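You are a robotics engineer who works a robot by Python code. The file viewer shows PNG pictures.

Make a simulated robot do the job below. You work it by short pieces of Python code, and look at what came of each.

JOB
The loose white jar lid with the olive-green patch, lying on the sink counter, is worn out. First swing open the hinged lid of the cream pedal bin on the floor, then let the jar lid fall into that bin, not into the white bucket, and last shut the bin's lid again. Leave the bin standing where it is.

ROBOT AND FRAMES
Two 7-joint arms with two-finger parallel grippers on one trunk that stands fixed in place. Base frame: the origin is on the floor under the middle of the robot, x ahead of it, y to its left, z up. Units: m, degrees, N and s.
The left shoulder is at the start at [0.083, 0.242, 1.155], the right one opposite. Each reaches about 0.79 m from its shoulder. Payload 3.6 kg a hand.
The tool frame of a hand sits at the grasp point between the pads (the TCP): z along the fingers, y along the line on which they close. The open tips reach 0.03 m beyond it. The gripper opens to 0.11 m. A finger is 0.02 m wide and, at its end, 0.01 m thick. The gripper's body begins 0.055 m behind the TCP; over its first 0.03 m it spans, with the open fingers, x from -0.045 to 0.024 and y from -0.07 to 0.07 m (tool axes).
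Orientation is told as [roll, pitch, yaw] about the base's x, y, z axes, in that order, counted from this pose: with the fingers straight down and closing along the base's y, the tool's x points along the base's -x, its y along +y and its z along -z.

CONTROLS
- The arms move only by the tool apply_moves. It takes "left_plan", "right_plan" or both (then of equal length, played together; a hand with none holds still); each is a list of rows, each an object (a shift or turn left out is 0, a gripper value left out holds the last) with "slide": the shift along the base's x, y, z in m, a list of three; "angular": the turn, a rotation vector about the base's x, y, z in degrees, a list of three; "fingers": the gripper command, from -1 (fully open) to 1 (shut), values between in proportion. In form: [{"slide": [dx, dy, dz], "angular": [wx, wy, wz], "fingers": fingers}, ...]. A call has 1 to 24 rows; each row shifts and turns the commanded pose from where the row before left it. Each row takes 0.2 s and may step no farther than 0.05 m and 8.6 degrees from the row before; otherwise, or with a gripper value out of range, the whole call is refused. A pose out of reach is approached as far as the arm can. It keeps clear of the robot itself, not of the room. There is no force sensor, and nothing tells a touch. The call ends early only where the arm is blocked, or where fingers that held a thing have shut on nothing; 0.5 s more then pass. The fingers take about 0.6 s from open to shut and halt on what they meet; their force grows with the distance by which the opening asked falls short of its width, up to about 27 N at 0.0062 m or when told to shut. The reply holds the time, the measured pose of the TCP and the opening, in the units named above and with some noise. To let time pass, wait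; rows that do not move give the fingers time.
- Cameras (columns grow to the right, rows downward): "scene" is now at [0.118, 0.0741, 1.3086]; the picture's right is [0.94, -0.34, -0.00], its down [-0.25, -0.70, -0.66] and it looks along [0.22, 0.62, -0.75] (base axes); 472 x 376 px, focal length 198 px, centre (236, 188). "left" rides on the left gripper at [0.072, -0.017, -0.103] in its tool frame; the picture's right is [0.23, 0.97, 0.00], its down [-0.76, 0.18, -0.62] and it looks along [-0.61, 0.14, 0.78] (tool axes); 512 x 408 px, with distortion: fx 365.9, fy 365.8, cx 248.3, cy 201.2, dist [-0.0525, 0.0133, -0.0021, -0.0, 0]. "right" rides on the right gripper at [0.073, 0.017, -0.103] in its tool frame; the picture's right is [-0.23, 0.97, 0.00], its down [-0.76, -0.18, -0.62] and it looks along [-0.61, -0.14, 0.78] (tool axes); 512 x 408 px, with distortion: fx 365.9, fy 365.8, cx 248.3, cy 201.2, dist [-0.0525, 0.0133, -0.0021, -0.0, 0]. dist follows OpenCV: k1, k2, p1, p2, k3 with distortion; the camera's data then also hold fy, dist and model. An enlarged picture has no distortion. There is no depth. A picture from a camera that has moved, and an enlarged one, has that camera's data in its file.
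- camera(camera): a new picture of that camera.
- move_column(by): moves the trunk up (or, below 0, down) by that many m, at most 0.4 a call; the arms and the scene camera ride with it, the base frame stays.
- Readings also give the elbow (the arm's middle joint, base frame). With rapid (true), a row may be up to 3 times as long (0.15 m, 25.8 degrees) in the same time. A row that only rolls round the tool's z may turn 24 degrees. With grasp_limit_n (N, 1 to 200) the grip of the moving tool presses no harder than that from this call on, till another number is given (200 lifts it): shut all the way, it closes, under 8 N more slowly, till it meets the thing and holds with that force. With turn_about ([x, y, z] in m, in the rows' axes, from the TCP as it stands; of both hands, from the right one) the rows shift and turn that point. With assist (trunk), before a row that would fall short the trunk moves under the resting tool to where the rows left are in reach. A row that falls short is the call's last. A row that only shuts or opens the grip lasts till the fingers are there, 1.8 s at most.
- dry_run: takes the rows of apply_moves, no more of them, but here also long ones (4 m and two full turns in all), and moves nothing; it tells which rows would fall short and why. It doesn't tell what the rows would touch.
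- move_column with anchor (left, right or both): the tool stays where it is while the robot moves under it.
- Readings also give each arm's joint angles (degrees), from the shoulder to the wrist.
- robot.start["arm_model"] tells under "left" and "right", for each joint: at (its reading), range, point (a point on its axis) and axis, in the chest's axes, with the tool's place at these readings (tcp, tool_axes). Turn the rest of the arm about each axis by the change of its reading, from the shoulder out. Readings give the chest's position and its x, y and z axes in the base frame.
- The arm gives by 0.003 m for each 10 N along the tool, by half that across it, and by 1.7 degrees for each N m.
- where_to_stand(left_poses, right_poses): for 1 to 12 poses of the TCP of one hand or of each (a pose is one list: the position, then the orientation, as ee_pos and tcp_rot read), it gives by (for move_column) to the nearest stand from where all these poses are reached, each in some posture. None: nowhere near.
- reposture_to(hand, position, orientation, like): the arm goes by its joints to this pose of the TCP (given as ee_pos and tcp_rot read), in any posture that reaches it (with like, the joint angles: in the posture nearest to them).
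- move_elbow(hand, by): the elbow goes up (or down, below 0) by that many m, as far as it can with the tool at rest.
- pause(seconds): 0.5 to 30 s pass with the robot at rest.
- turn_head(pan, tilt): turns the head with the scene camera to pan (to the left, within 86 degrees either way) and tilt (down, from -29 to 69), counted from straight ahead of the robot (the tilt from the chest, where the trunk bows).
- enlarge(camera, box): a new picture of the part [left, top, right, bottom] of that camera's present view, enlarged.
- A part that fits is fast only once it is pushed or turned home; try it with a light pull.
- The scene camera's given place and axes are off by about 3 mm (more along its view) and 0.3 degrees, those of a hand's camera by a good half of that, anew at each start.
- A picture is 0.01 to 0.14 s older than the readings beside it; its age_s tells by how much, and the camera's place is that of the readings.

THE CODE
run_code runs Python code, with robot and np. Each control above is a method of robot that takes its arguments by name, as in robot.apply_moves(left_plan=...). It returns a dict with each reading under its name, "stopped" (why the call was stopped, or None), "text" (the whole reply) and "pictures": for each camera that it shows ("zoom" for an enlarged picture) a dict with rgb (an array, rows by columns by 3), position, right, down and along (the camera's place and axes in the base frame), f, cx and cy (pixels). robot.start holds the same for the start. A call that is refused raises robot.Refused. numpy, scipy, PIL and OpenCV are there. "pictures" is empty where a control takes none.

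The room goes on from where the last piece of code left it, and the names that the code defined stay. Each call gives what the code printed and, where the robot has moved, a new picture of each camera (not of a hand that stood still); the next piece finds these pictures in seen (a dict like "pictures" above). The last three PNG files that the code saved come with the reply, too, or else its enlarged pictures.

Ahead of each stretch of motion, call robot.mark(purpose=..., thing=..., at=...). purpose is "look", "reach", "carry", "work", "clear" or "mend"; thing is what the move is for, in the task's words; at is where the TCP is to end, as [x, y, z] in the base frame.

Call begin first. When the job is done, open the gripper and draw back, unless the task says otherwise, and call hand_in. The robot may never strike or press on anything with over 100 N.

Request:
begin()

```text
The code runs in /workdir/runs/start0.
time: 0.0
left_ee_pos: [0.2997, 0.3917, 1.1416]
left_tcp_rot: [-0.1, 0.0, 0.1]
left_grip_width: 0.11
left_joint angles: [33.0, 138.1, -12.3, 127.7, 162.9, -92.2, 44.3]
left_elbow: [0.0208, 0.4537, 1.3766]
right_ee_pos: [0.4039, 0.0799, 1.1911]
right_tcp_rot: [0.0, 0.1, 0.1]
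right_grip_width: 0.1099
right_joint angles: [139.6, -2.9, -95.7, 76.7, -86.9, 112.8, -138.7]
right_elbow: [0.3228, -0.1983, 1.3501]
trunk travel left (down, up): [-0.271, 0.492]
chest position: [0.0627, 0.0009, 1.1582]
chest axes: [[0.9846, 0.0, -0.175], [0.0, 1.0, -0.0002], [0.175, 0.0002, 0.9846]]
head pan, tilt: [70.3, 48.5]
at 0 s; pictures: scene, right, left
```

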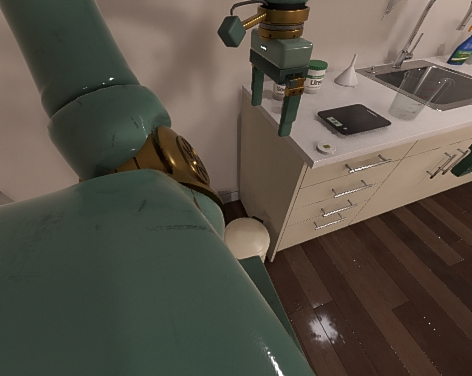

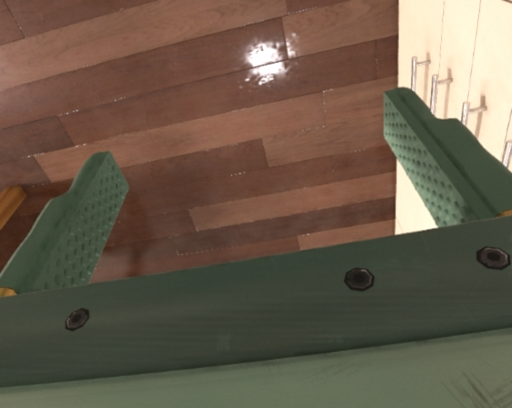

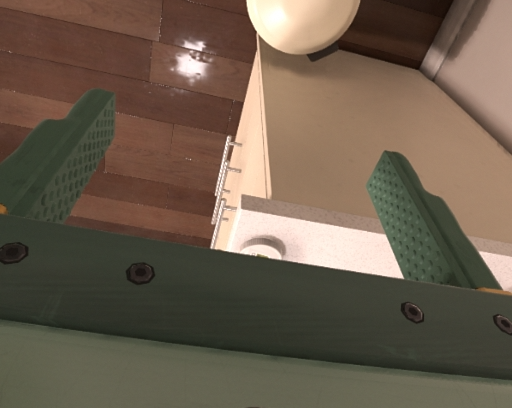

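```python
import json
from PIL import Image
s=robot.start
print(s.keys())
print(json.dumps(s['arm_model'],default=lambda o: np.array(o).tolist()))
for k,p in s['pictures'].items():
    print(k,{a:b for a,b in p.items() if a!='rgb'})
def sv(r,name,key=None):
    ps=r['pictures']
    p=ps[key] if key else list(ps.values())[0]
    Image.fromarray(p['rgb']).save(name); return p
z1=sv(robot.enlarge(camera='scene',box=[200,185,310,275]),'z1.png')
z2=sv(robot.enlarge(camera='scene',box=[290,115,370,180]),'z2.png')
z3=sv(robot.enlarge(camera='left',box=[220,0,400,130]),'z3.png')
print({a:b for a,b in z1.items() if a!='rgb'}, z1['rgb'].shape)
```

```text
dict_keys(['stopped', 'text', 'time', 'left_ee_pos', 'left_tcp_rot', 'left_grip_width', 'left_joint angles', 'left_elbow', 'right_ee_pos', 'right_tcp_rot', 'right_grip_width', 'right_joint angles', 'right_elbow', 'trunk travel left (down, up)', 'chest position', 'chest axes', 'head pan, tilt', 'pictures', 'arm_model'])
{"left": {"at": [32.99, 138.12, -12.31, 127.66, 162.93, -92.21, 44.35], "range": [[-66.0, 170.0], [-23.0, 147.0], [-147.0, 147.0], [2.0, 144.0], [-164.0, 164.0], [-164.0, 164.0], [-172.0, 172.0]], "point": [[0.0195, 0.1734, 0.0002], [0.0195, 0.2415, 0.0002], [-0.0185, 0.3039, 0.0587], [-0.081, 0.4543, 0.2071], [0.0139, 0.4466, 0.2239], [0.2015, 0.3913, 0.2132], [0.2111, 0.3913, 0.159]], "axis": [[0.0, -1.0, -0.0002], [0.8385, -0.0001, 0.5449], [0.4057, -0.6674, -0.6245], [0.1766, 0.7276, -0.6629], [-0.9578, 0.2822, 0.0546], [-0.6829, -0.6201, 0.3862], [-0.175, -0.0007, 0.9846]], "slides": [false, false, false, false, false, false, false], "tcp": [0.2347, 0.3914, 0.0261], "tool_axes": [[-0.9846, -0.0008, -0.175], [-0.0009, 1.0, 0.0005], [0.175, 0.0007, -0.9846]]}, "right": {"at": [139.6, -2.86, -95.71, 76.7, -86.85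, 112.84, -138.66], "range": [[-66.0, 170.0], [-23.0, 147.0], [-147.0, 147.0], [2.0, 144.0], [-164.0, 164.0], [-164.0, 164.0], [-172.0, 172.0]], "point": [[0.0195, -0.1739, 0.0002], [0.0195, -0.242, 0.0001], [0.08, -0.2373, 0.0714], [0.2226, -0.1975, 0.2346], [0.2583, -0.1125, 0.2638], [0.2958, 0.0791, 0.2787], [0.3054, 0.0791, 0.2245]], "axis": [[0.0, -1.0, -0.0002], [0.7618, 0.0002, -0.6478], [0.647, 0.0497, 0.7609], [-0.7613, 0.0991, 0.6408], [0.1912, 0.9786, 0.0758], [-0.4762, 0.65, -0.5922], [0.1745, 0.0003, -0.9847]], "slides": [false, false, false, false, false, false, false], "tcp": [0.3289, 0.0792, 0.0916], "tool_axes": [[-0.9847, -0.0006, -0.1745], [-0.0006, 1.0, 0.0002], [0.1745, 0.0003, -0.9847]]}}
scene {'position': array([0.118 , 0.0741, 1.3086]), 'right': array([ 9.416e-01, -3.368e-01, -3.000e-04]), 'down': array([-0.2524, -0.705 , -0.6628]), 'along': array([ 0.223 ,  0.6241, -0.7488]), 'f': 197.8, 'cx': 236.0, 'cy': 188.0, 'age_s': 0.037}
right {'position': array([0.3309, 0.0959, 1.2943]), 'right': array([2.259e-01, 9.742e-01, 4.000e-04]), 'down': array([ 0.7628, -0.1771,  0.622 ]), 'along': array([ 0.6059, -0.1402, -0.783 ]), 'f': 365.9, 'cx': 248.3, 'cy': 201.2, 'fy': 365.8, 'dist': array([-0.0525,  0.0133, -0.0021, -0.    ,  0.    ]), 'model': 'radial', 'age_s': 0.053}
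left {'position': array([0.2271, 0.3752, 1.246 ]), 'right': array([-0.2261,  0.9741,  0.0019]), 'down': array([0.7621, 0.1757, 0.6231]), 'along': array([ 0.6066,  0.1424, -0.7821]), 'f': 365.9, 'cx': 248.3, 'cy': 201.2, 'fy': 365.8, 'dist': array([-0.0525,  0.0133, -0.0021, -0.    ,  0.    ]), 'model': 'radial', 'age_s': 0.028}
{'position': array([0.118 , 0.0741, 1.3086]), 'right': array([ 9.416e-01, -3.368e-01, -3.000e-04]), 'down': array([-0.2524, -0.705 , -0.6628]), 'along': array([ 0.223 ,  0.6241, -0.7488]), 'f': 826.4, 'cx': 156.6, 'cy': 12.5, 'age_s': 0.037} (376, 472, 3)
at 0 s; pictures: z1.png, z2.png, z3.png
```

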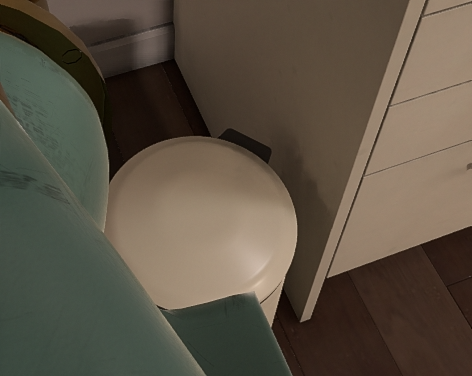

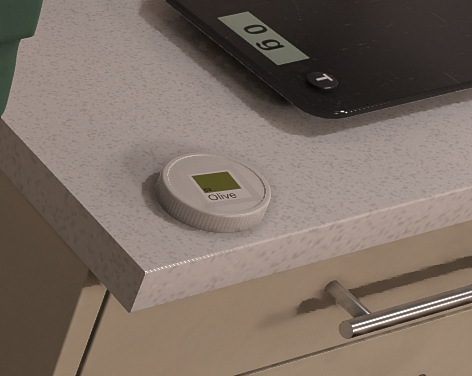

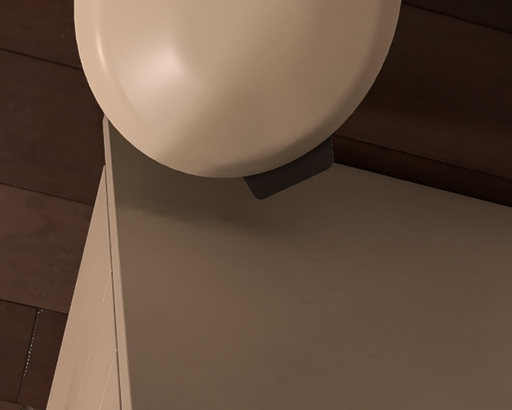

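```python
import cv2
def ray(p,u,v):
    if 'dist' in p and p.get('dist') is not None:
        K=np.array([[p['f'],0,p['cx']],[0,p.get('fy',p['f']),p['cy']],[0,0,1]])
        x,y=cv2.undistortPoints(np.array([[[u,v]]],float),K,np.array(p['dist']))[0,0]
    else:
        x=(u-p['cx'])/p['f'];y=(v-p['cy'])/p['f']
    d=np.array(p['along'])+x*np.array(p['right'])+y*np.array(p['down'])
    return np.array(p['position']),d/np.linalg.norm(d)
def onz(p,u,v,z):
    o,d=ray(p,u,v); return o+d*(z-o[2])/d[2]
def tri(*obs):
    A=np.zeros((3,3));b=np.zeros(3);R=[]
    for p,u,v in obs:
        o,d=ray(p,u,v);M=np.eye(3)-np.outer(d,d);A+=M;b+=M@o;R.append((o,M))
    X=np.linalg.solve(A,b)
    return X,[float(np.linalg.norm(M@(X-o))) for o,M in R]
def proj(p,X):
    X=np.atleast_2d(X)-np.array(p['position'])
    x=X@p['right']/(X@p['along']);y=X@p['down']/(X@p['along'])
    if p.get('dist') is not None:
        k1,k2,p1,p2,k3=p['dist'];r2=x*x+y*y;rad=1+k1*r2+k2*r2*r2
        x,y=x*rad+2*p1*x*y+p2*(r2+2*x*x),y*rad+p1*(r2+2*y*y)+2*p2*x*y
    return np.stack([p['cx']+p['f']*x,p['cy']+p.get('fy',p['f'])*y],-1)
def big(p,name,k=2,gain=1.0):
    im=np.clip(p['rgb'].astype(float)*gain,0,255).astype(np.uint8)
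    Image.fromarray(im).resize((im.shape[1]*k,im.shape[0]*k),Image.LANCZOS).save(name)
def zoom(cam,box,name=None,k=2,gain=1.0):
    p=robot.enlarge(camera=cam,box=box)['pictures']['zoom']
    if name: big(p,name,k,gain)
    return p
np.set_printoptions(precision=4,suppress=True)
S0=s['pictures']['scene'];L0=s['pictures']['left'];R0=s['pictures']['right']
za=zoom('scene',[216,207,296,271],'a.png',2,1.6)
zb=zoom('left',[240,0,370,104],'b.png',2,1.6)
zc=zoom('left',[220,200,305,268],'c.png',2,1.0)
```

```text
at 0 s; pictures: a.png, b.png, c.png
```

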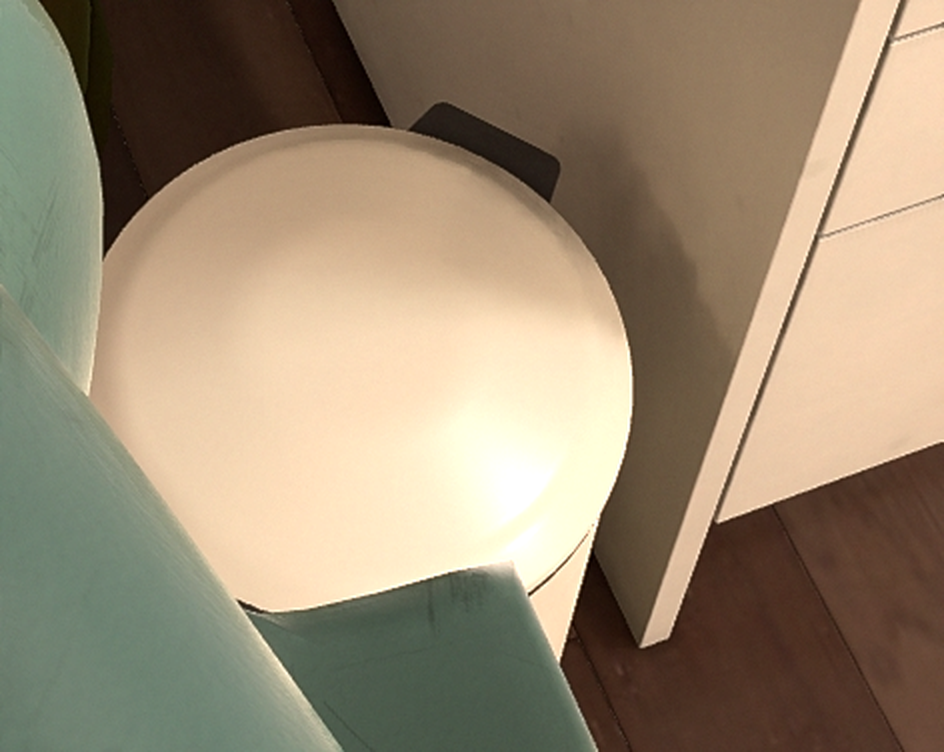

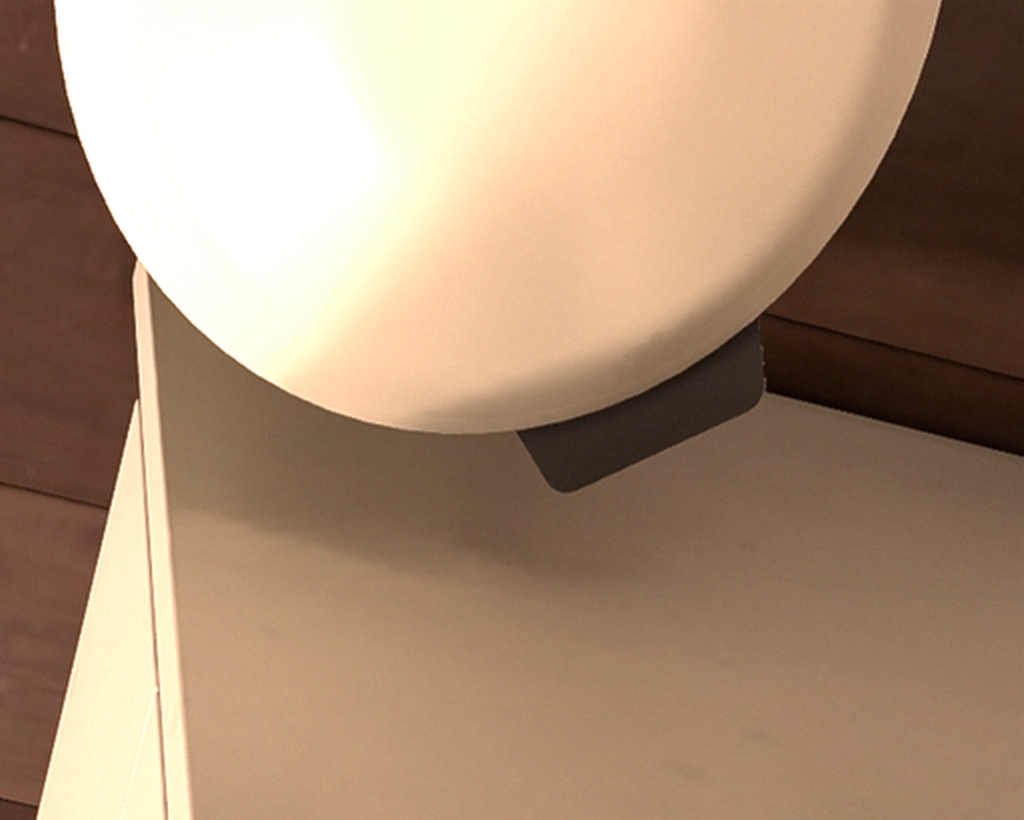

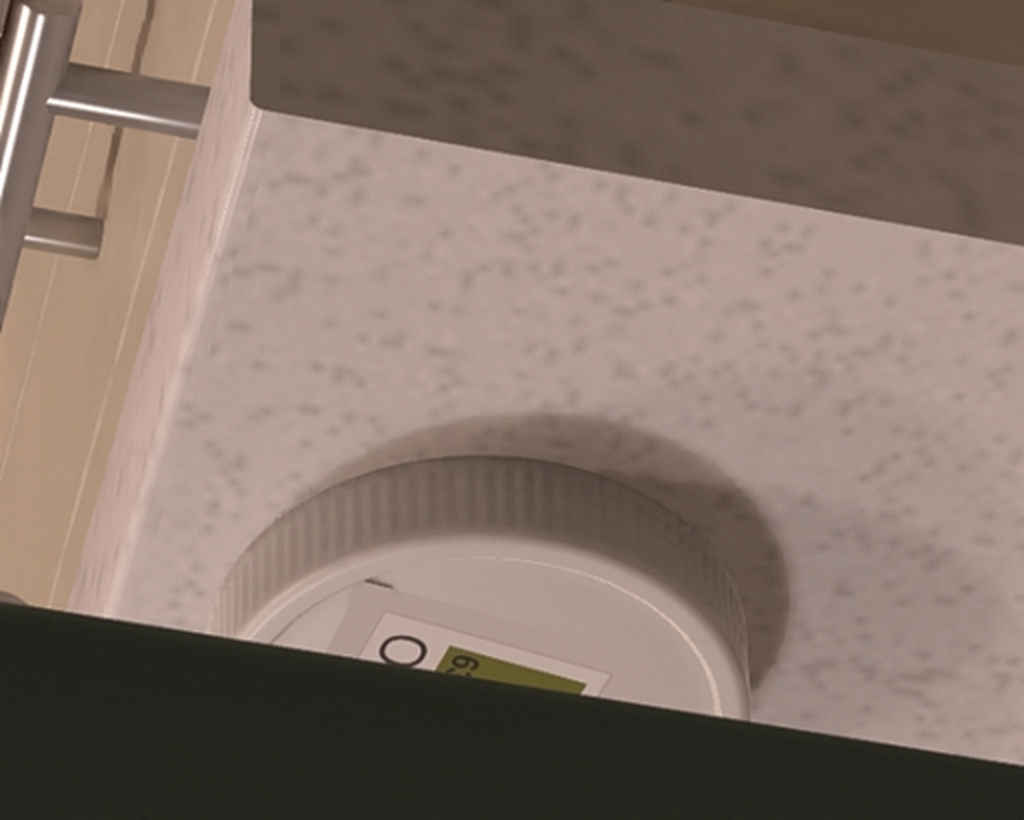

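```python
print('tabA',tri((za,439/2,99/2),(zb,765/2,406/2)))
print('tabB',tri((za,564/2,160/2),(zb,559/2,497/2)))
print('counter corner',tri((z2,145,272),(zc,257/2,106/2)))
print('cab foot',onz(za,642/2,648/2,0),onz(za,668/2,640/2,0),onz(za,718/2,524/2,0.1))
print('patch',tri((z2,203,193),(zc,449/2,646/2)),tri((z2,190,177),(zc,586/2,683/2)))
zd=zoom('scene',[310,136,342,162],'d.png',2,1.3)
ze=zoom('scene',[236,0,472,188],'e.png',2,1.3)
zf=zoom('scene',[150,150,380,376],'f.png',2,1.8)
```

```text
tabA (array([0.431 , 0.6477, 0.3379]), [0.001470480199464311, 0.0014704801994642116])
tabB (array([0.4722, 0.5932, 0.3411]), [0.0003371665611539361, 0.00033716656115392066])
counter corner (array([0.505 , 0.4321, 0.903 ]), [0.0012667977564763718, 0.0012667977564761457])
cab foot [0.5018 0.4693 0.    ] [0.5176 0.4684 0.    ] [0.5411 0.4859 0.1   ]
patch (array([0.5619, 0.4661, 0.9171]), [0.001979723606151317, 0.0019797236061513553]) (array([0.5657, 0.4825, 0.9157]), [0.0019914205367094237, 0.00199142053670962])
at 0 s; pictures: d.png, e.png, f.png
```

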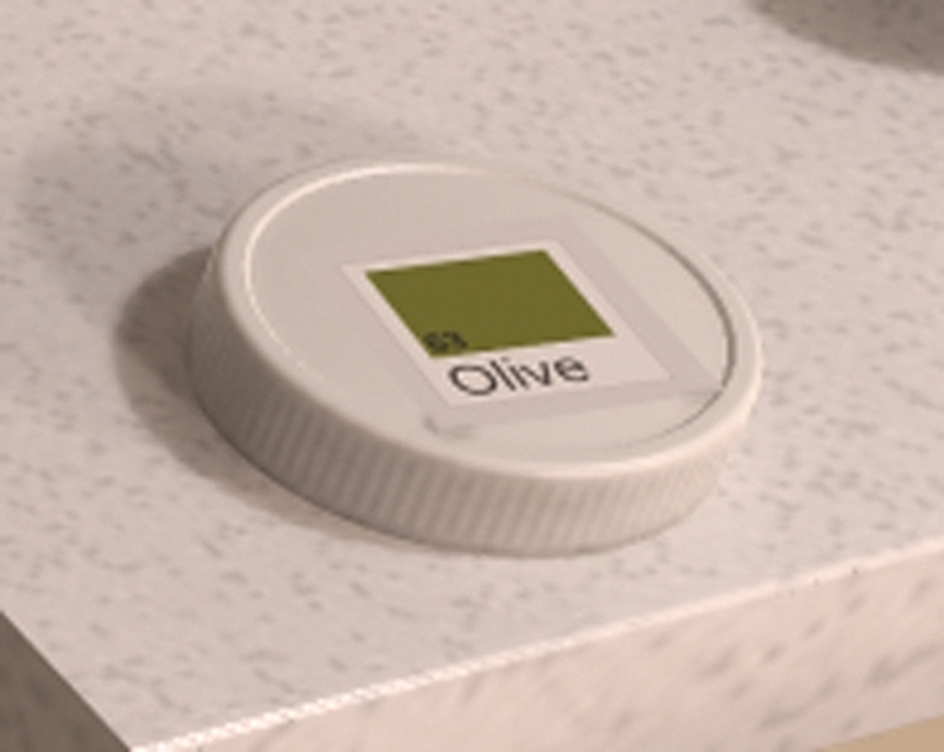

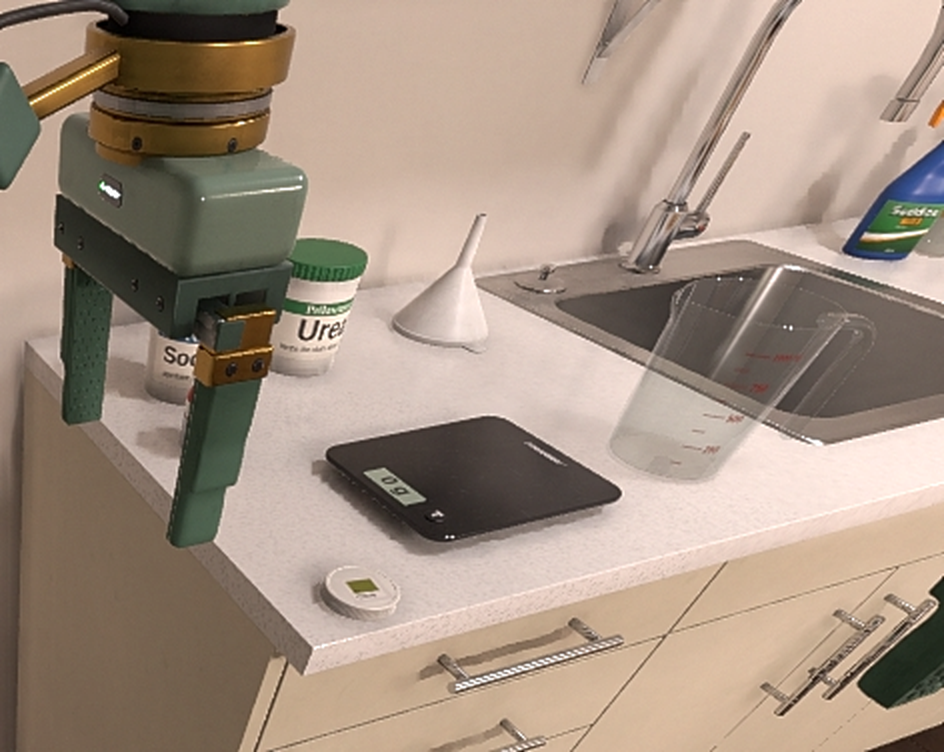

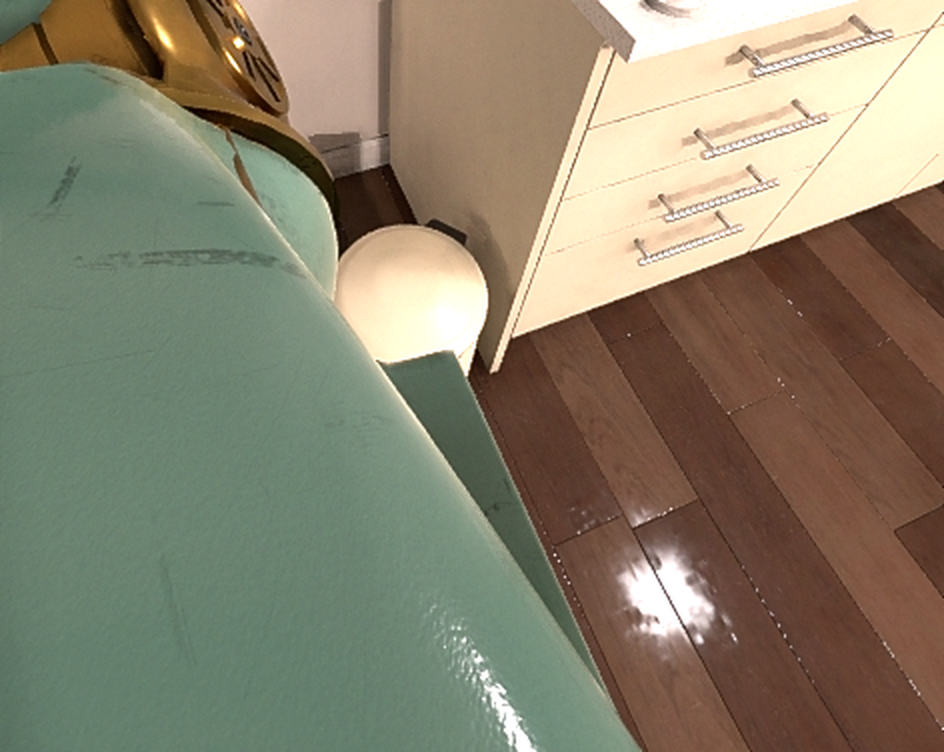

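```python
from scipy.optimize import least_squares
pa=[(104,258),(150,197),(200,161),(260,135),(340,124),(410,131),(480,158),(550,203),(600,270),(626,335),(633,400),(622,470)]
pb=[(55,10),(62,80),(85,160),(145,265),(220,345),(300,396),(390,427),(470,434),(560,422),(660,385),(760,316),(840,225),(900,130),(940,10)]
def fitc(obs,x0,fixz=None):
    def res(x):
        z=x[3] if fixz is None else fixz
        return [np.hypot(*(onz(p,u,v,z)[:2]-x[:2]))-x[2] for p,u,v in obs]
    r=least_squares(res,x0);return r.x,np.abs(r.fun).max()
obs=[(za,u/2,v/2) for u,v in pa]+[(zb,u/2,v/2) for u,v in pb]
print('bin',fitc(obs,[0.34,0.54,0.12,0.34]))
pj=[(218,265),(240,210),(300,172),(400,157),(500,168),(600,198),(690,255),(750,325),(762,375),(735,425),(660,463),(560,477),(450,463),(350,422),(270,360),(228,305)]
for z in (0.912,0.916,0.92): print('jar',z,fitc([(zd,u/2,v/2) for u,v in pj],[0.57,0.47,0.03,z],z))
pjb=[(193,385),(240,455),(320,505),(420,543),(530,557),(620,542),(690,500)]
for z in (0.9,0.903): print('jar bottom',z,fitc([(zd,u/2,v/2) for u,v in pjb],[0.57,0.47,0.03,z],z))
pjl=[(232,636),(290,582),(380,543),(470,533),(570,543),(660,585),(725,650),(748,710)]
for z in (0.912,0.916,0.92): print('jar L',z,fitc([(zc,u/2,v/2) for u,v in pjl],[0.57,0.47,0.03,z],z))
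print('scale',[onz(ze,u/2,v/2,0.92) for u,v in [(325,452),(445,540),(622,492),(495,415)]])
print('counter',[onz(ze,u/2,v/2,0.901) for u,v in [(25,343),(311,645),(940,470)]])
print('wall foot', onz(zf,390/2,168/2,0),onz(zf,335/2,180/2,0))
for pose in ([0.25,0.46,0.35,0,0,0],[0.57,0.47,0.92,0,0,0],[0.34,0.54,0.5,0,0,0],[0.22,0.44,0.06,0,0,0]):
    print(pose,robot.where_to_stand(left_poses=[pose])['text'])
```

```text
bin (array([0.3361, 0.5286, 0.1279, 0.3398]), np.float64(0.0012002007371842982))
jar 0.912 (array([0.5766, 0.4746, 0.0294, 0.912 ]), np.float64(0.0009581748389271977))
jar 0.916 (array([0.572 , 0.4706, 0.0291, 0.916 ]), np.float64(0.0009485372718247842))
jar 0.92 (array([0.5674, 0.4665, 0.0288, 0.92  ]), np.float64(0.0009388298234528046))
jar bottom 0.9 (array([0.5766, 0.4751, 0.0289, 0.9   ]), np.float64(0.0003571066254759933))
jar bottom 0.903 (array([0.5732, 0.4721, 0.0287, 0.903 ]), np.float64(0.0003544882199476261))
jar L 0.912 (array([0.582 , 0.4733, 0.0305, 0.912 ]), np.float64(0.0003752121872061011))
jar L 0.916 (array([0.5778, 0.4721, 0.0302, 0.916 ]), np.float64(0.000370720455620005))
jar L 0.92 (array([0.5735, 0.4709, 0.0298, 0.92  ]), np.float64(0.00036621523687760046))
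scale [array([0.6689, 0.6622, 0.92  ]), array([0.6758, 0.4982, 0.92  ]), array([0.8833, 0.5064, 0.92  ]), array([0.8837, 0.6684, 0.92  ])]
counter [array([0.5026, 1.0554, 0.901 ]), array([0.5058, 0.437 , 0.901 ]), array([1.2557, 0.4518, 0.901 ])]
wall foot [0.4948 1.021  0.    ] [0.3533 1.0317 0.    ]
[0.25, 0.46, 0.35, 0, 0, 0] by: -0.2
[0.57, 0.47, 0.92, 0, 0, 0] by: -0.2
[0.34, 0.54, 0.5, 0, 0, 0] by: -0.2
[0.22, 0.44, 0.06, 0, 0, 0] by: None
at 0 s; pictures: scene
```

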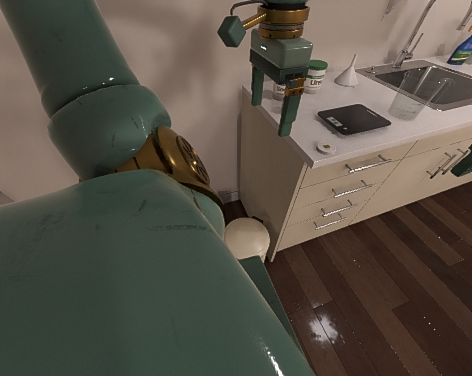

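```python
from scipy.spatial.transform import Rotation as Rot, Slerp
RD=np.diag([-1.,1,-1])
def Rof(rpy): return Rot.from_euler('xyz',rpy,degrees=True).as_matrix()@RD
def rpyof(R): return Rot.from_matrix(R@RD).as_euler('xyz',degrees=True)
state=dict(s)
def upd(r):
    state.update({k:v for k,v in r.items() if k!='pictures'}); return r
def cur(h='left'): return np.array(state[h+'_ee_pos']),Rof(state[h+'_tcp_rot'])
def rows_from(poses,p0,R0):
    rows=[]
    for q in poses:
        p,R=np.array(q[0]),q[1]
        row={'slide':(p-p0).tolist(),'angular':Rot.from_matrix(R@R0.T).as_rotvec(degrees=True).tolist()}
        if len(q)>2 and q[2] is not None: row['fingers']=float(q[2])
        rows.append(row);p0,R0=p,R
    return rows
def line(p0,R0,p1,R1,f=None,ds=0.04,da=7.5,n=None):
    p1=np.array(p1,float)
    rv=Rot.from_matrix(R1@R0.T).as_rotvec()
    if n is None: n=max(1,int(np.ceil(max(np.linalg.norm(p1-p0)/ds,np.degrees(np.linalg.norm(rv))/da))))
    return [(p0+(p1-p0)*t,Rot.from_rotvec(rv*t).as_matrix()@R0,f) for t in np.arange(1,n+1)/n]
p0,R0_=cur()
for tgt,rpy in (([0.18,0.45,0.75],[0,0,30]),([0.18,0.45,0.6],[0,0,30]),([0.2,0.45,0.4],[0,0,37]),([0.45,0.62,0.4],[0,0,37]),([0.575,0.473,0.93],[0,0,0])):
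    r=robot.dry_run(left_plan=rows_from(line(p0,R0_,tgt,Rof(rpy)),p0,R0_))
    print(tgt,r['text'],'\n')
print(r.keys())
```

```text
[0.18, 0.45, 0.75] left hand would fall short: row 6 (row 6: joint 4 at its end (1 is at the shoulder); short by 0.038 m and 3.0 degrees; another posture of the arm reaches the last pose; with assist the robot looks for a place from which the rows are in reach) 

[0.18, 0.45, 0.6] every row is in reach 

[0.2, 0.45, 0.4] left hand would fall short: row 19 (row 19: the arm is stretched; short by 0.009 m and 0.0 degrees; the last pose is in reach with the trunk moved by -0.1 m; with assist the robot looks for a place from which the rows are in reach) 

[0.45, 0.62, 0.4] left hand would fall short: row 16, 17, 18, 19, 20 (row 16: the arm is stretched; short by 0.03 m and 1.0 degrees; the last pose is in reach with the trunk moved by -0.25 m; with assist the robot looks for a place from which the rows are in reach) 

[0.575, 0.473, 0.93] every row is in reach 

dict_keys(['stopped', 'text', 'every row is in reach', 'pictures'])
at 0 s; pictures: scene
```

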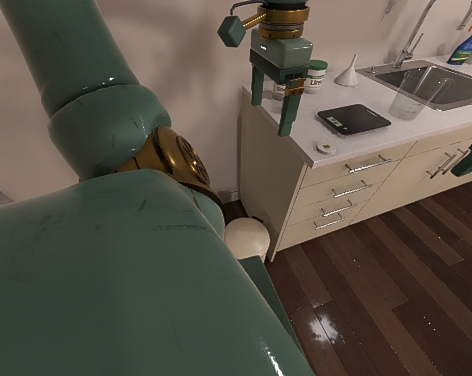

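```python
from scipy.interpolate import PchipInterpolator, CubicSpline
def path(way,h='left',ds=0.042,da=7.5,start=None,ease=True):
    """way: list of (pos,R,fingers). smooth path through them."""
    p0,R0=cur(h) if start is None else start
    P=np.array([p0]+[w[0] for w in way],float);Rs=Rot.from_matrix([R0]+[w[1] for w in way])
    seg=[max(np.linalg.norm(P[i+1]-P[i])/ds,np.degrees((Rs[i+1]*Rs[i].inv()).magnitude())/da,1e-3) for i in range(len(way))]
    T=np.r_[0,np.cumsum(seg)];sp=PchipInterpolator(T,P);sl=Slerp(T,Rs)
    n=int(np.ceil(T[-1]))
    while True:
        w=np.ones(n)
        if ease and n>=4: w[0]=0.6;w[-1]=0.5
        ts=np.minimum(np.cumsum(w)/w.sum()*T[-1],T[-1])
        pp=sp(np.r_[0,ts]);rr=sl(np.r_[0,ts])
        if np.linalg.norm(np.diff(pp,axis=0),axis=1).max()<min(0.049,ds*1.15) and np.degrees((rr[1:]*rr[:-1].inv()).magnitude()).max()<min(8.4,da*1.12): break
        n+=1
    out=[]
    for t in ts:
        i=min(np.searchsorted(T,t-1e-9)-1,len(way)-1)
        out.append((sp(t),sl(t).as_matrix(),way[i][2] if len(way[i])>2 else None))
    return out
def dry(poses,h='left',**k):
    r=robot.dry_run(**{h+'_plan':rows_from(poses,*cur(h))},**k);print(len(poses),'rows:',r['text']);return r
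def go(poses,h='left',**k):
    r=upd(robot.apply_moves(**{h+'_plan':rows_from(poses,*cur(h))},**k));print(r['text']);return r
AM=s['arm_model']
def fk(q,h='left',st=None):
    st=st or state
    m=AM[h];R=np.eye(3);t=np.zeros(3);pts=[]
    for i in range(7):
        a=np.array(m['axis'][i]);p=np.array(m['point'][i]);pts.append(R@p+t)
        Ri=Rot.from_rotvec(a/np.linalg.norm(a)*np.radians(q[i]-m['at'][i])).as_matrix()
        t=R@(p-Ri@p)+t;R=R@Ri
    C=np.array(st['chest axes']).T;c=np.array(st['chest position'])
    return C@(R@np.array(m['tcp'])+t)+c, C@R@np.array(m['tool_axes']).T, np.array(pts)@C.T+c
print(fk(state['left_joint angles']))
P1=path([([0.26,0.48,0.96],Rof([0,4,7])),([0.17,0.46,0.72],Rof([0,10,15]))])
dry(P1);
```

```text
(array([0.2983, 0.3922, 1.1426]), array([[-1.0001,  0.0008,  0.    ],
       [ 0.0008,  1.    ,  0.0007],
       [-0.    ,  0.0006, -1.0001]]), array([[0.0819, 0.1743, 1.1549],
       [0.0819, 0.2424, 1.1549],
       [0.0548, 0.3048, 1.2191],
       [0.0192, 0.4553, 1.3761],
       [0.1156, 0.4476, 1.376 ],
       [0.2983, 0.3921, 1.3327],
       [0.2983, 0.3921, 1.2776]]))
12 rows: every row is in reach
at 0 s; pictures: scene
```

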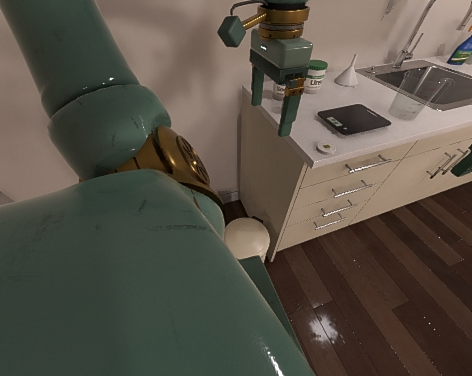

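```python
robot.mark(purpose='reach',thing='hinged lid of the cream pedal bin',at=[0.17,0.46,0.72])
r=go(P1)
```

```text
time: 3.0
left_ee_pos: [0.1693, 0.46, 0.7213]
left_tcp_rot: [0.0, 9.9, 14.9]
left_grip_width: 0.11
left_joint angles: [28.0, 96.0, -82.9, 119.2, 75.7, -45.5, 61.4]
left_elbow: [0.0842, 0.5548, 1.1582]
right_ee_pos: [0.4038, 0.0799, 1.1911]
right_tcp_rot: [0.0, 0.1, 0.1]
right_grip_width: 0.1099
right_joint angles: [139.7, -2.9, -95.7, 76.7, -86.8, 112.9, -138.7]
right_elbow: [0.3228, -0.1983, 1.3501]
left joints allow a turn about the tool's z of: [230.0, -110.0]
trunk travel left (down, up): [-0.271, 0.492]
chest position: [0.0627, 0.0009, 1.158]
chest axes: [[0.9845, 0.0, -0.1753], [0.0, 1.0, -0.0002], [0.1753, 0.0002, 0.9845]]
head pan, tilt: [70.3, 48.5]
at 3 s; pictures: scene, left
```

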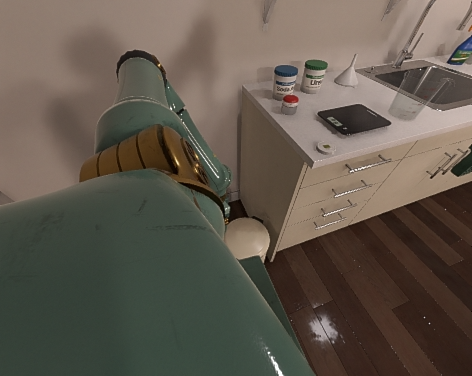

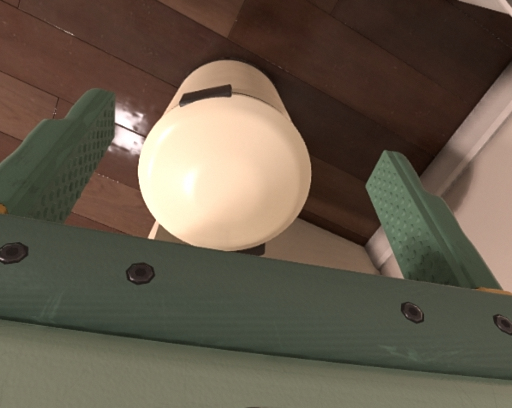

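```python
L1=seen['left']
zg=zoom('left',[165,65,250,133],'a.png',2,1.3)
zh=zoom('left',[205,210,290,278],'b.png',2,1.5)
zi=zoom('left',[95,50,365,266],'c.png',2,1.0)
```

```text
at 3 s; pictures: a.png, b.png, c.png
```

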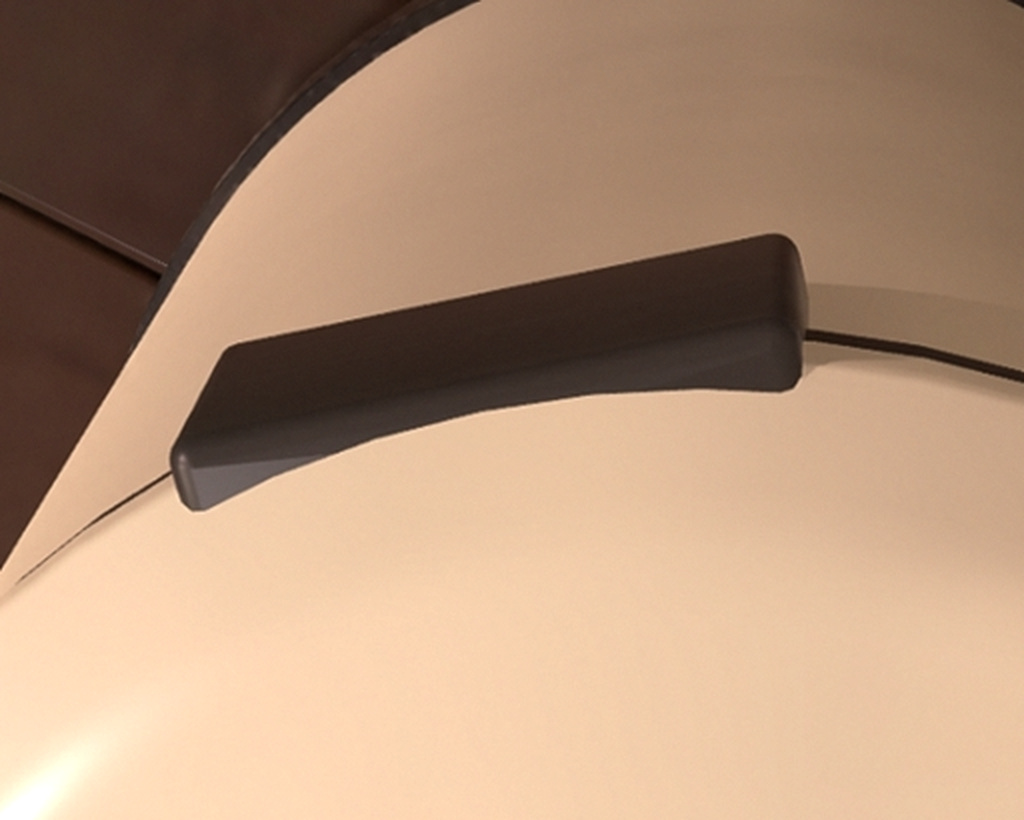

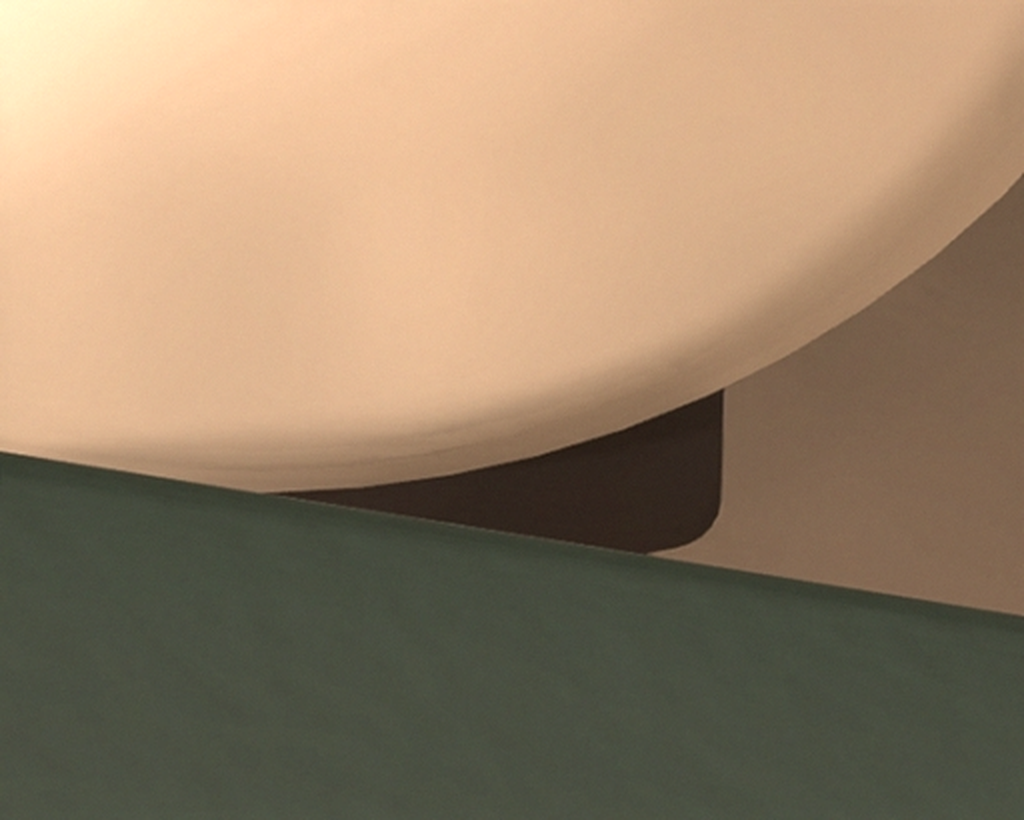

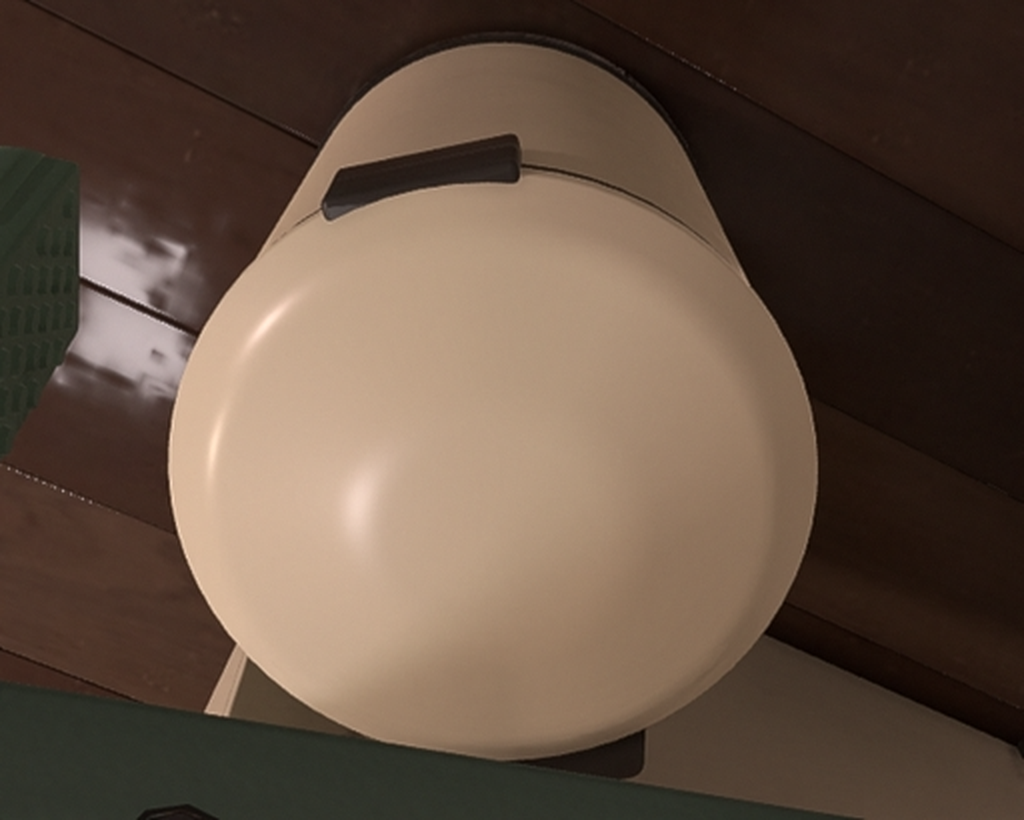

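```python
print('tabA',tri((za,439/2,99/2),(zb,765/2,406/2),(zh,719/2,541/2)))
print('tabA root',tri((za,409/2,131/2),(zb,759/2,317/2),(zh,723/2,389/2)))
pi_=[(169,470),(180,550),(235,642),(300,702),(390,743),(500,759),(580,750),(645,729),(730,671),(790,585),(817,480),(808,385),(770,310),(180,385),(215,312)]
obs2=obs+[(zi,u/2,v/2) for u,v in pi_]
print('bin',fitc(obs2,[0.34,0.54,0.12,0.34]))
base=[(zi,u/2,v/2) for u,v in [(325,135),(360,88),(420,48),(500,33),(580,46),(640,83),(686,142)]]
for z in (0.0,0.01,0.02): print('base',fitc(base,[0.34,0.54,0.12,z],z))
seam=[(zi,u/2,v/2) for u,v in [(270,246),(320,209),(523,166),(600,183),(660,211),(710,245)]]+[(za,u/2,v/2) for u,v in [(530,593),(562,567),(590,532)]]
print('seam',fitc(seam,[0.34,0.54,0.12,0.33]))
for z in (0.32,0.325,0.33,0.335): print('seam',fitc(seam,[0.34,0.54,0.12,z],z))
for z in (0.33,0.335,0.34,0.345):
    a=onz(zg,172/2,455/2,z);b=onz(zg,800/2,322/2,z);c=onz(zg,190/2,513/2,z);d=onz(zg,797/2,390/2,z)
    print(z,a,b,np.linalg.norm(a-b),np.degrees(np.arctan2(*(b-a)[1::-1]))-90,(a+b)/2,(c+d)/2)
for z in (0.30,0.31,0.315): print('bot',z,onz(zg,225/2,345/2,z),onz(zg,792/2,230/2,z))
for z in (0.335,0.34,0.345):
    print(z,onz(za,439/2,99/2,z),onz(zb,765/2,406/2,z),onz(zh,719/2,541/2,z),'|',onz(za,564/2,160/2,z),onz(zb,559/2,497/2,z))
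zj=zoom('left',[392,0,512,96],'a.png',2,1.3)
print(onz(L1,490,8,0),onz(L1,490,8,0.25))
zk=zoom('scene',[0,120,120,216],'b.png',2,1.5)
```

```text
tabA (array([0.4293, 0.6444, 0.3462]), [0.002363272395822458, 0.0013156217895539193, 0.0010823098863653262])
tabA root (array([0.4069, 0.6326, 0.3457]), [0.001351771539045399, 0.0007737432537667745, 0.0010147176194493569])
bin (array([0.3352, 0.526 , 0.1264, 0.3493]), np.float64(0.0029622405942970886))
base (array([0.3343, 0.5258, 0.1261, 0.    ]), np.float64(0.0007936329329931158))
base (array([0.3318, 0.5247, 0.1246, 0.01  ]), np.float64(0.0007841074659269837))
base (array([0.3292, 0.5235, 0.1231, 0.02  ]), np.float64(0.0007746275671243474))
seam (array([0.3354, 0.5254, 0.1257, 0.3384]), np.float64(0.00028546830424000524))
seam (array([0.3352, 0.5254, 0.1225, 0.32  ]), np.float64(0.0016710605584483867))
seam (array([0.3352, 0.5254, 0.1233, 0.325 ]), np.float64(0.001253952747401199))
seam (array([0.3353, 0.5254, 0.1242, 0.33  ]), np.float64(0.0008430542798371077))
seam (array([0.3353, 0.5254, 0.125 , 0.335 ]), np.float64(0.0004386047063268672))
0.33 [0.2657 0.4203 0.33  ] [0.2193 0.4776 0.33  ] 0.07372424524311105 38.976525869630535 [0.2425 0.449  0.33  ] [0.2486 0.4527 0.33  ]
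0.335 [0.2643 0.4204 0.335 ] [0.2184 0.4772 0.335 ] 0.07299502422191308 38.976525869630535 [0.2413 0.4488 0.335 ] [0.2474 0.4525 0.335 ]
0.34 [0.2629 0.4205 0.34  ] [0.2174 0.4767 0.34  ] 0.07226580320071521 38.976525869630535 [0.2401 0.4486 0.34  ] [0.2461 0.4523 0.34  ]
0.345 [0.2614 0.4206 0.345 ] [0.2164 0.4762 0.345 ] 0.07153658217951726 38.97652586963051 [0.2389 0.4484 0.345 ] [0.2449 0.452  0.345 ]
bot 0.3 [0.2592 0.4203 0.3   ] [0.2159 0.4748 0.3   ]
bot 0.31 [0.2566 0.4205 0.31  ] [0.2142 0.474  0.31  ]
bot 0.315 [0.2553 0.4206 0.315 ] [0.2133 0.4736 0.315 ]
0.335 [0.4305 0.6498 0.335 ] [0.4331 0.6482 0.335 ] [0.4376 0.6498 0.335 ] | [0.4741 0.5965 0.335 ] [0.4742 0.5946 0.335 ]
0.34 [0.4289 0.6468 0.34  ] [0.432  0.6467 0.34  ] [0.4344 0.6476 0.34  ] | [0.4723 0.5939 0.34  ] [0.4728 0.5934 0.34  ]
0.345 [0.4273 0.6439 0.345 ] [0.4308 0.6452 0.345 ] [0.4313 0.6454 0.345 ] | [0.4704 0.5912 0.345 ] [0.4715 0.5922 0.345 ]
[-0.127   0.9149  0.    ] [-0.0526  0.7698  0.25  ]
at 3 s; pictures: a.png, b.png
```

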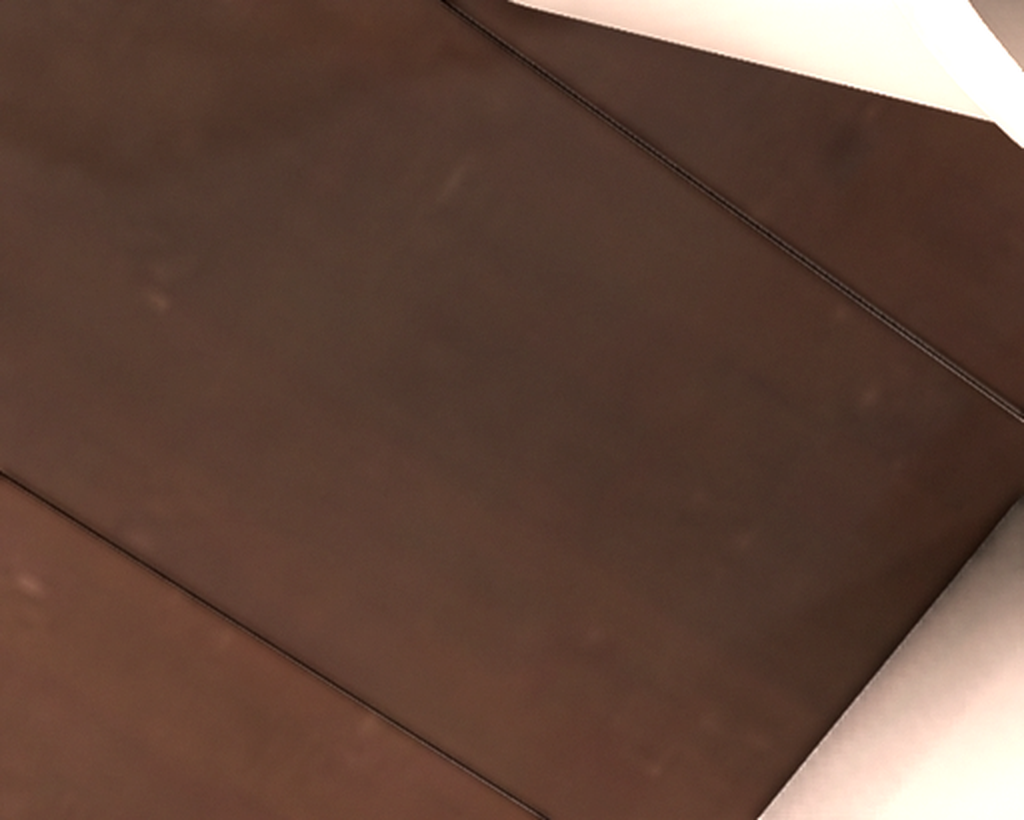

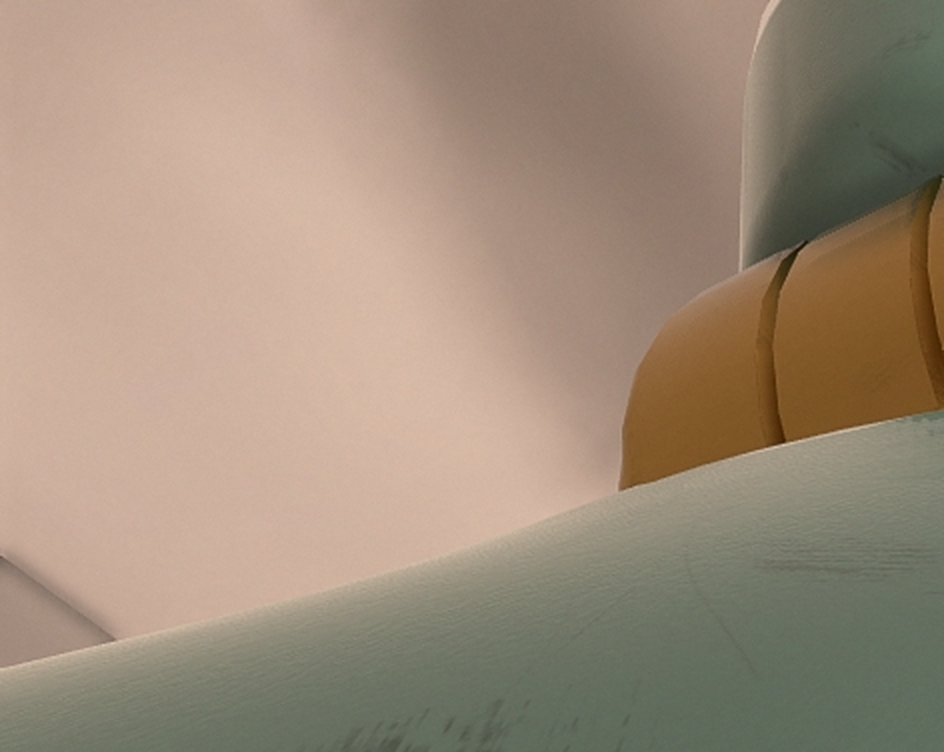

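```python
C=np.array([0.3354,0.5254,0.]);AZ=39.0
u=np.array([np.cos(np.radians(AZ)),np.sin(np.radians(AZ)),0]);v=np.array([-u[1],u[0],0]);ez=np.array([0,0,1.])
def binc(X): X=np.array(X)-C;return np.array([X@u,X@v,X[...,2]]).T
print('cab floor L0',onz(zb,768/2,392/2,0),onz(zb,1020/2,455/2,0),onz(L0,418,69,0),onz(zb,147/2,272/2,0))
print('cab floor L1',onz(zi,766/2,636/2,0),onz(zi,1015/2,745/2,0))
print('cab floor S',onz(za,594/2,552/2,0),onz(za,387/2,123/2,0),onz(za,333/2,3/2,0))
ring=[(212,470),(225,390),(265,322),(330,272),(490,232),(600,250),(700,312),(755,400),(771,490),(745,600),(690,675),(600,728)]
for z in (0.35,0.355,0.36,0.365,0.37): print(z,fitc([(zi,a/2,b/2) for a,b in ring],[0.33,0.52,0.1,z],z))
HR,HZ=-0.122,0.340   # hinge (radial, z)
GR,GZ=0.139,0.342    # grip point on the tab
BACK=0.021
def lidpt(r,z,ang,lat=0):
    a=np.radians(ang);dr,dz=r-HR,z-HZ
    return C+u*(HR+dr*np.cos(a)-dz*np.sin(a))+v*lat+ez*(HZ+dr*np.sin(a)+dz*np.cos(a))
def tabpose(ang,tilt,back=0.0,lat=0):
    R=Rof([0,-tilt,AZ]);return lidpt(GR,GZ,ang,lat)-R[:,2]*(BACK+back),R
PS=[tabpose(0,28),tabpose(0,28,0.08),tabpose(45,28),tabpose(95,35),tabpose(105,35),tabpose(100,35,0.06),(np.array([0.576,0.473,0.932]),Rof([0,0,0])),(np.array([0.35,0.535,0.42]),Rof([0,0,0]))]
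LP=[list(p)+list(rpyof(R)) for p,R in PS]
for q in LP: print(np.array(q),robot.where_to_stand(left_poses=[[float(x) for x in q]])['text'])
print(robot.where_to_stand(left_poses=[[float(x) for x in q] for q in LP])['text'])
```

```text
cab floor L0 [0.5032 0.7477 0.    ] [0.5031 0.8639 0.    ] [0.4998 1.0379 0.    ] [0.5165 0.4776 0.    ]
cab floor L1 [0.5013 0.8161 0.    ] [0.4996 1.0381 0.    ]
cab floor S [0.5004 0.5291 0.    ] [0.4981 0.842  0.    ] [0.4999 0.9455 0.    ]
0.35 (array([0.3418, 0.5273, 0.1117, 0.35  ]), np.float64(0.0023014087337202005))
0.355 (array([0.3395, 0.5263, 0.1105, 0.355 ]), np.float64(0.0022776884699755723))
0.36 (array([0.3372, 0.5253, 0.1094, 0.36  ]), np.float64(0.002254029402429622))
0.365 (array([0.335 , 0.5243, 0.1082, 0.365 ]), np.float64(0.002230273893392573))
0.37 (array([0.3327, 0.5233, 0.1071, 0.37  ]), np.float64(0.002206641668977216))
[  0.4358   0.6067   0.3605   0.     -28.      39.    ] by: -0.2
[  0.4066   0.583    0.4312   0.     -28.      39.    ] by: -0.2
[  0.3753   0.5577   0.5445   0.     -28.      39.    ] by: -0.1
[  0.212    0.4255   0.617   -0.     -35.      39.    ] by: 0.0
[  0.1772   0.3973   0.6088  -0.     -35.      39.    ] by: 0.0
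[  0.1677   0.3896   0.663   -0.     -35.      39.    ] by: 0.0
[0.576 0.473 0.932 0.    0.    0.   ] by: -0.2
[0.35  0.535 0.42  0.    0.    0.   ] by: -0.2
by: None
at 3 s; pictures: scene
```

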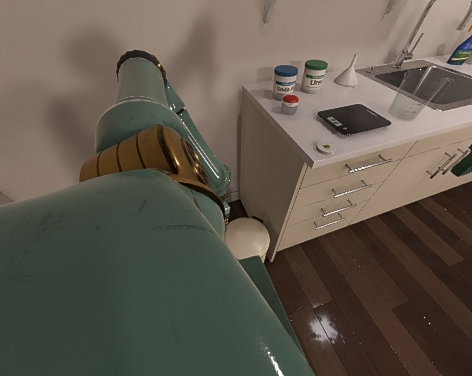

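```python
def wts(PS):
    return robot.where_to_stand(left_poses=[[float(x) for x in list(p)+list(rpyof(R))] for p,R in PS])['text']
for ang in (60,80,95,105):
    print(ang,[(t,wts([tabpose(0,28),tabpose(ang,t)])) for t in (-40,-30,-20,-10,0,15,30,45,60,75,90)])
# wrist distance at joint-4 limits
for q4 in (2,30,60,90,120,135,144):
    q=np.array(state['left_joint angles']);q[3]=q4;pts=fk(q)[2];print(q4,np.linalg.norm(pts[5]-pts[1]))
```

```text
code11:4: UserWarning: Gimbal lock detected. Setting third angle to zero since it is not possible to uniquely determine all angles.
  print(ang,[(t,wts([tabpose(0,28),tabpose(ang,t)])) for t in (-40,-30,-20,-10,0,15,30,45,60,75,90)])
60 [(-40, 'by: -0.2'), (-30, 'by: -0.2'), (-20, 'by: -0.2'), (-10, 'by: -0.2'), (0, 'by: -0.2'), (15, 'by: -0.2'), (30, 'by: -0.2'), (45, 'by: -0.2'), (60, 'by: -0.2'), (75, 'by: -0.2'), (90, 'by: -0.2')]
80 [(-40, 'by: -0.2'), (-30, 'by: -0.2'), (-20, 'by: -0.2'), (-10, 'by: -0.2'), (0, 'by: -0.2'), (15, 'by: -0.2'), (30, 'by: None'), (45, 'by: -0.2'), (60, 'by: -0.2'), (75, 'by: -0.2'), (90, 'by: -0.2')]
95 [(-40, 'by: -0.2'), (-30, 'by: -0.2'), (-20, 'by: -0.2'), (-10, 'by: -0.2'), (0, 'by: -0.2'), (15, 'by: None'), (30, 'by: None'), (45, 'by: None'), (60, 'by: -0.2'), (75, 'by: -0.2'), (90, 'by: -0.2')]
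105 [(-40, 'by: -0.2'), (-30, 'by: -0.2'), (-20, 'by: -0.2'), (-10, 'by: -0.2'), (0, 'by: None'), (15, 'by: None'), (30, 'by: None'), (45, 'by: None'), (60, 'by: -0.2'), (75, 'by: -0.2'), (90, 'by: -0.2')]
2 0.6009525093307453
30 0.5946929187202247
60 0.5488982959827017
90 0.4657835676267078
120 0.3510748301275981
135 0.2843003718276587
144 0.2418939003196401
at 3 s; pictures: scene
```

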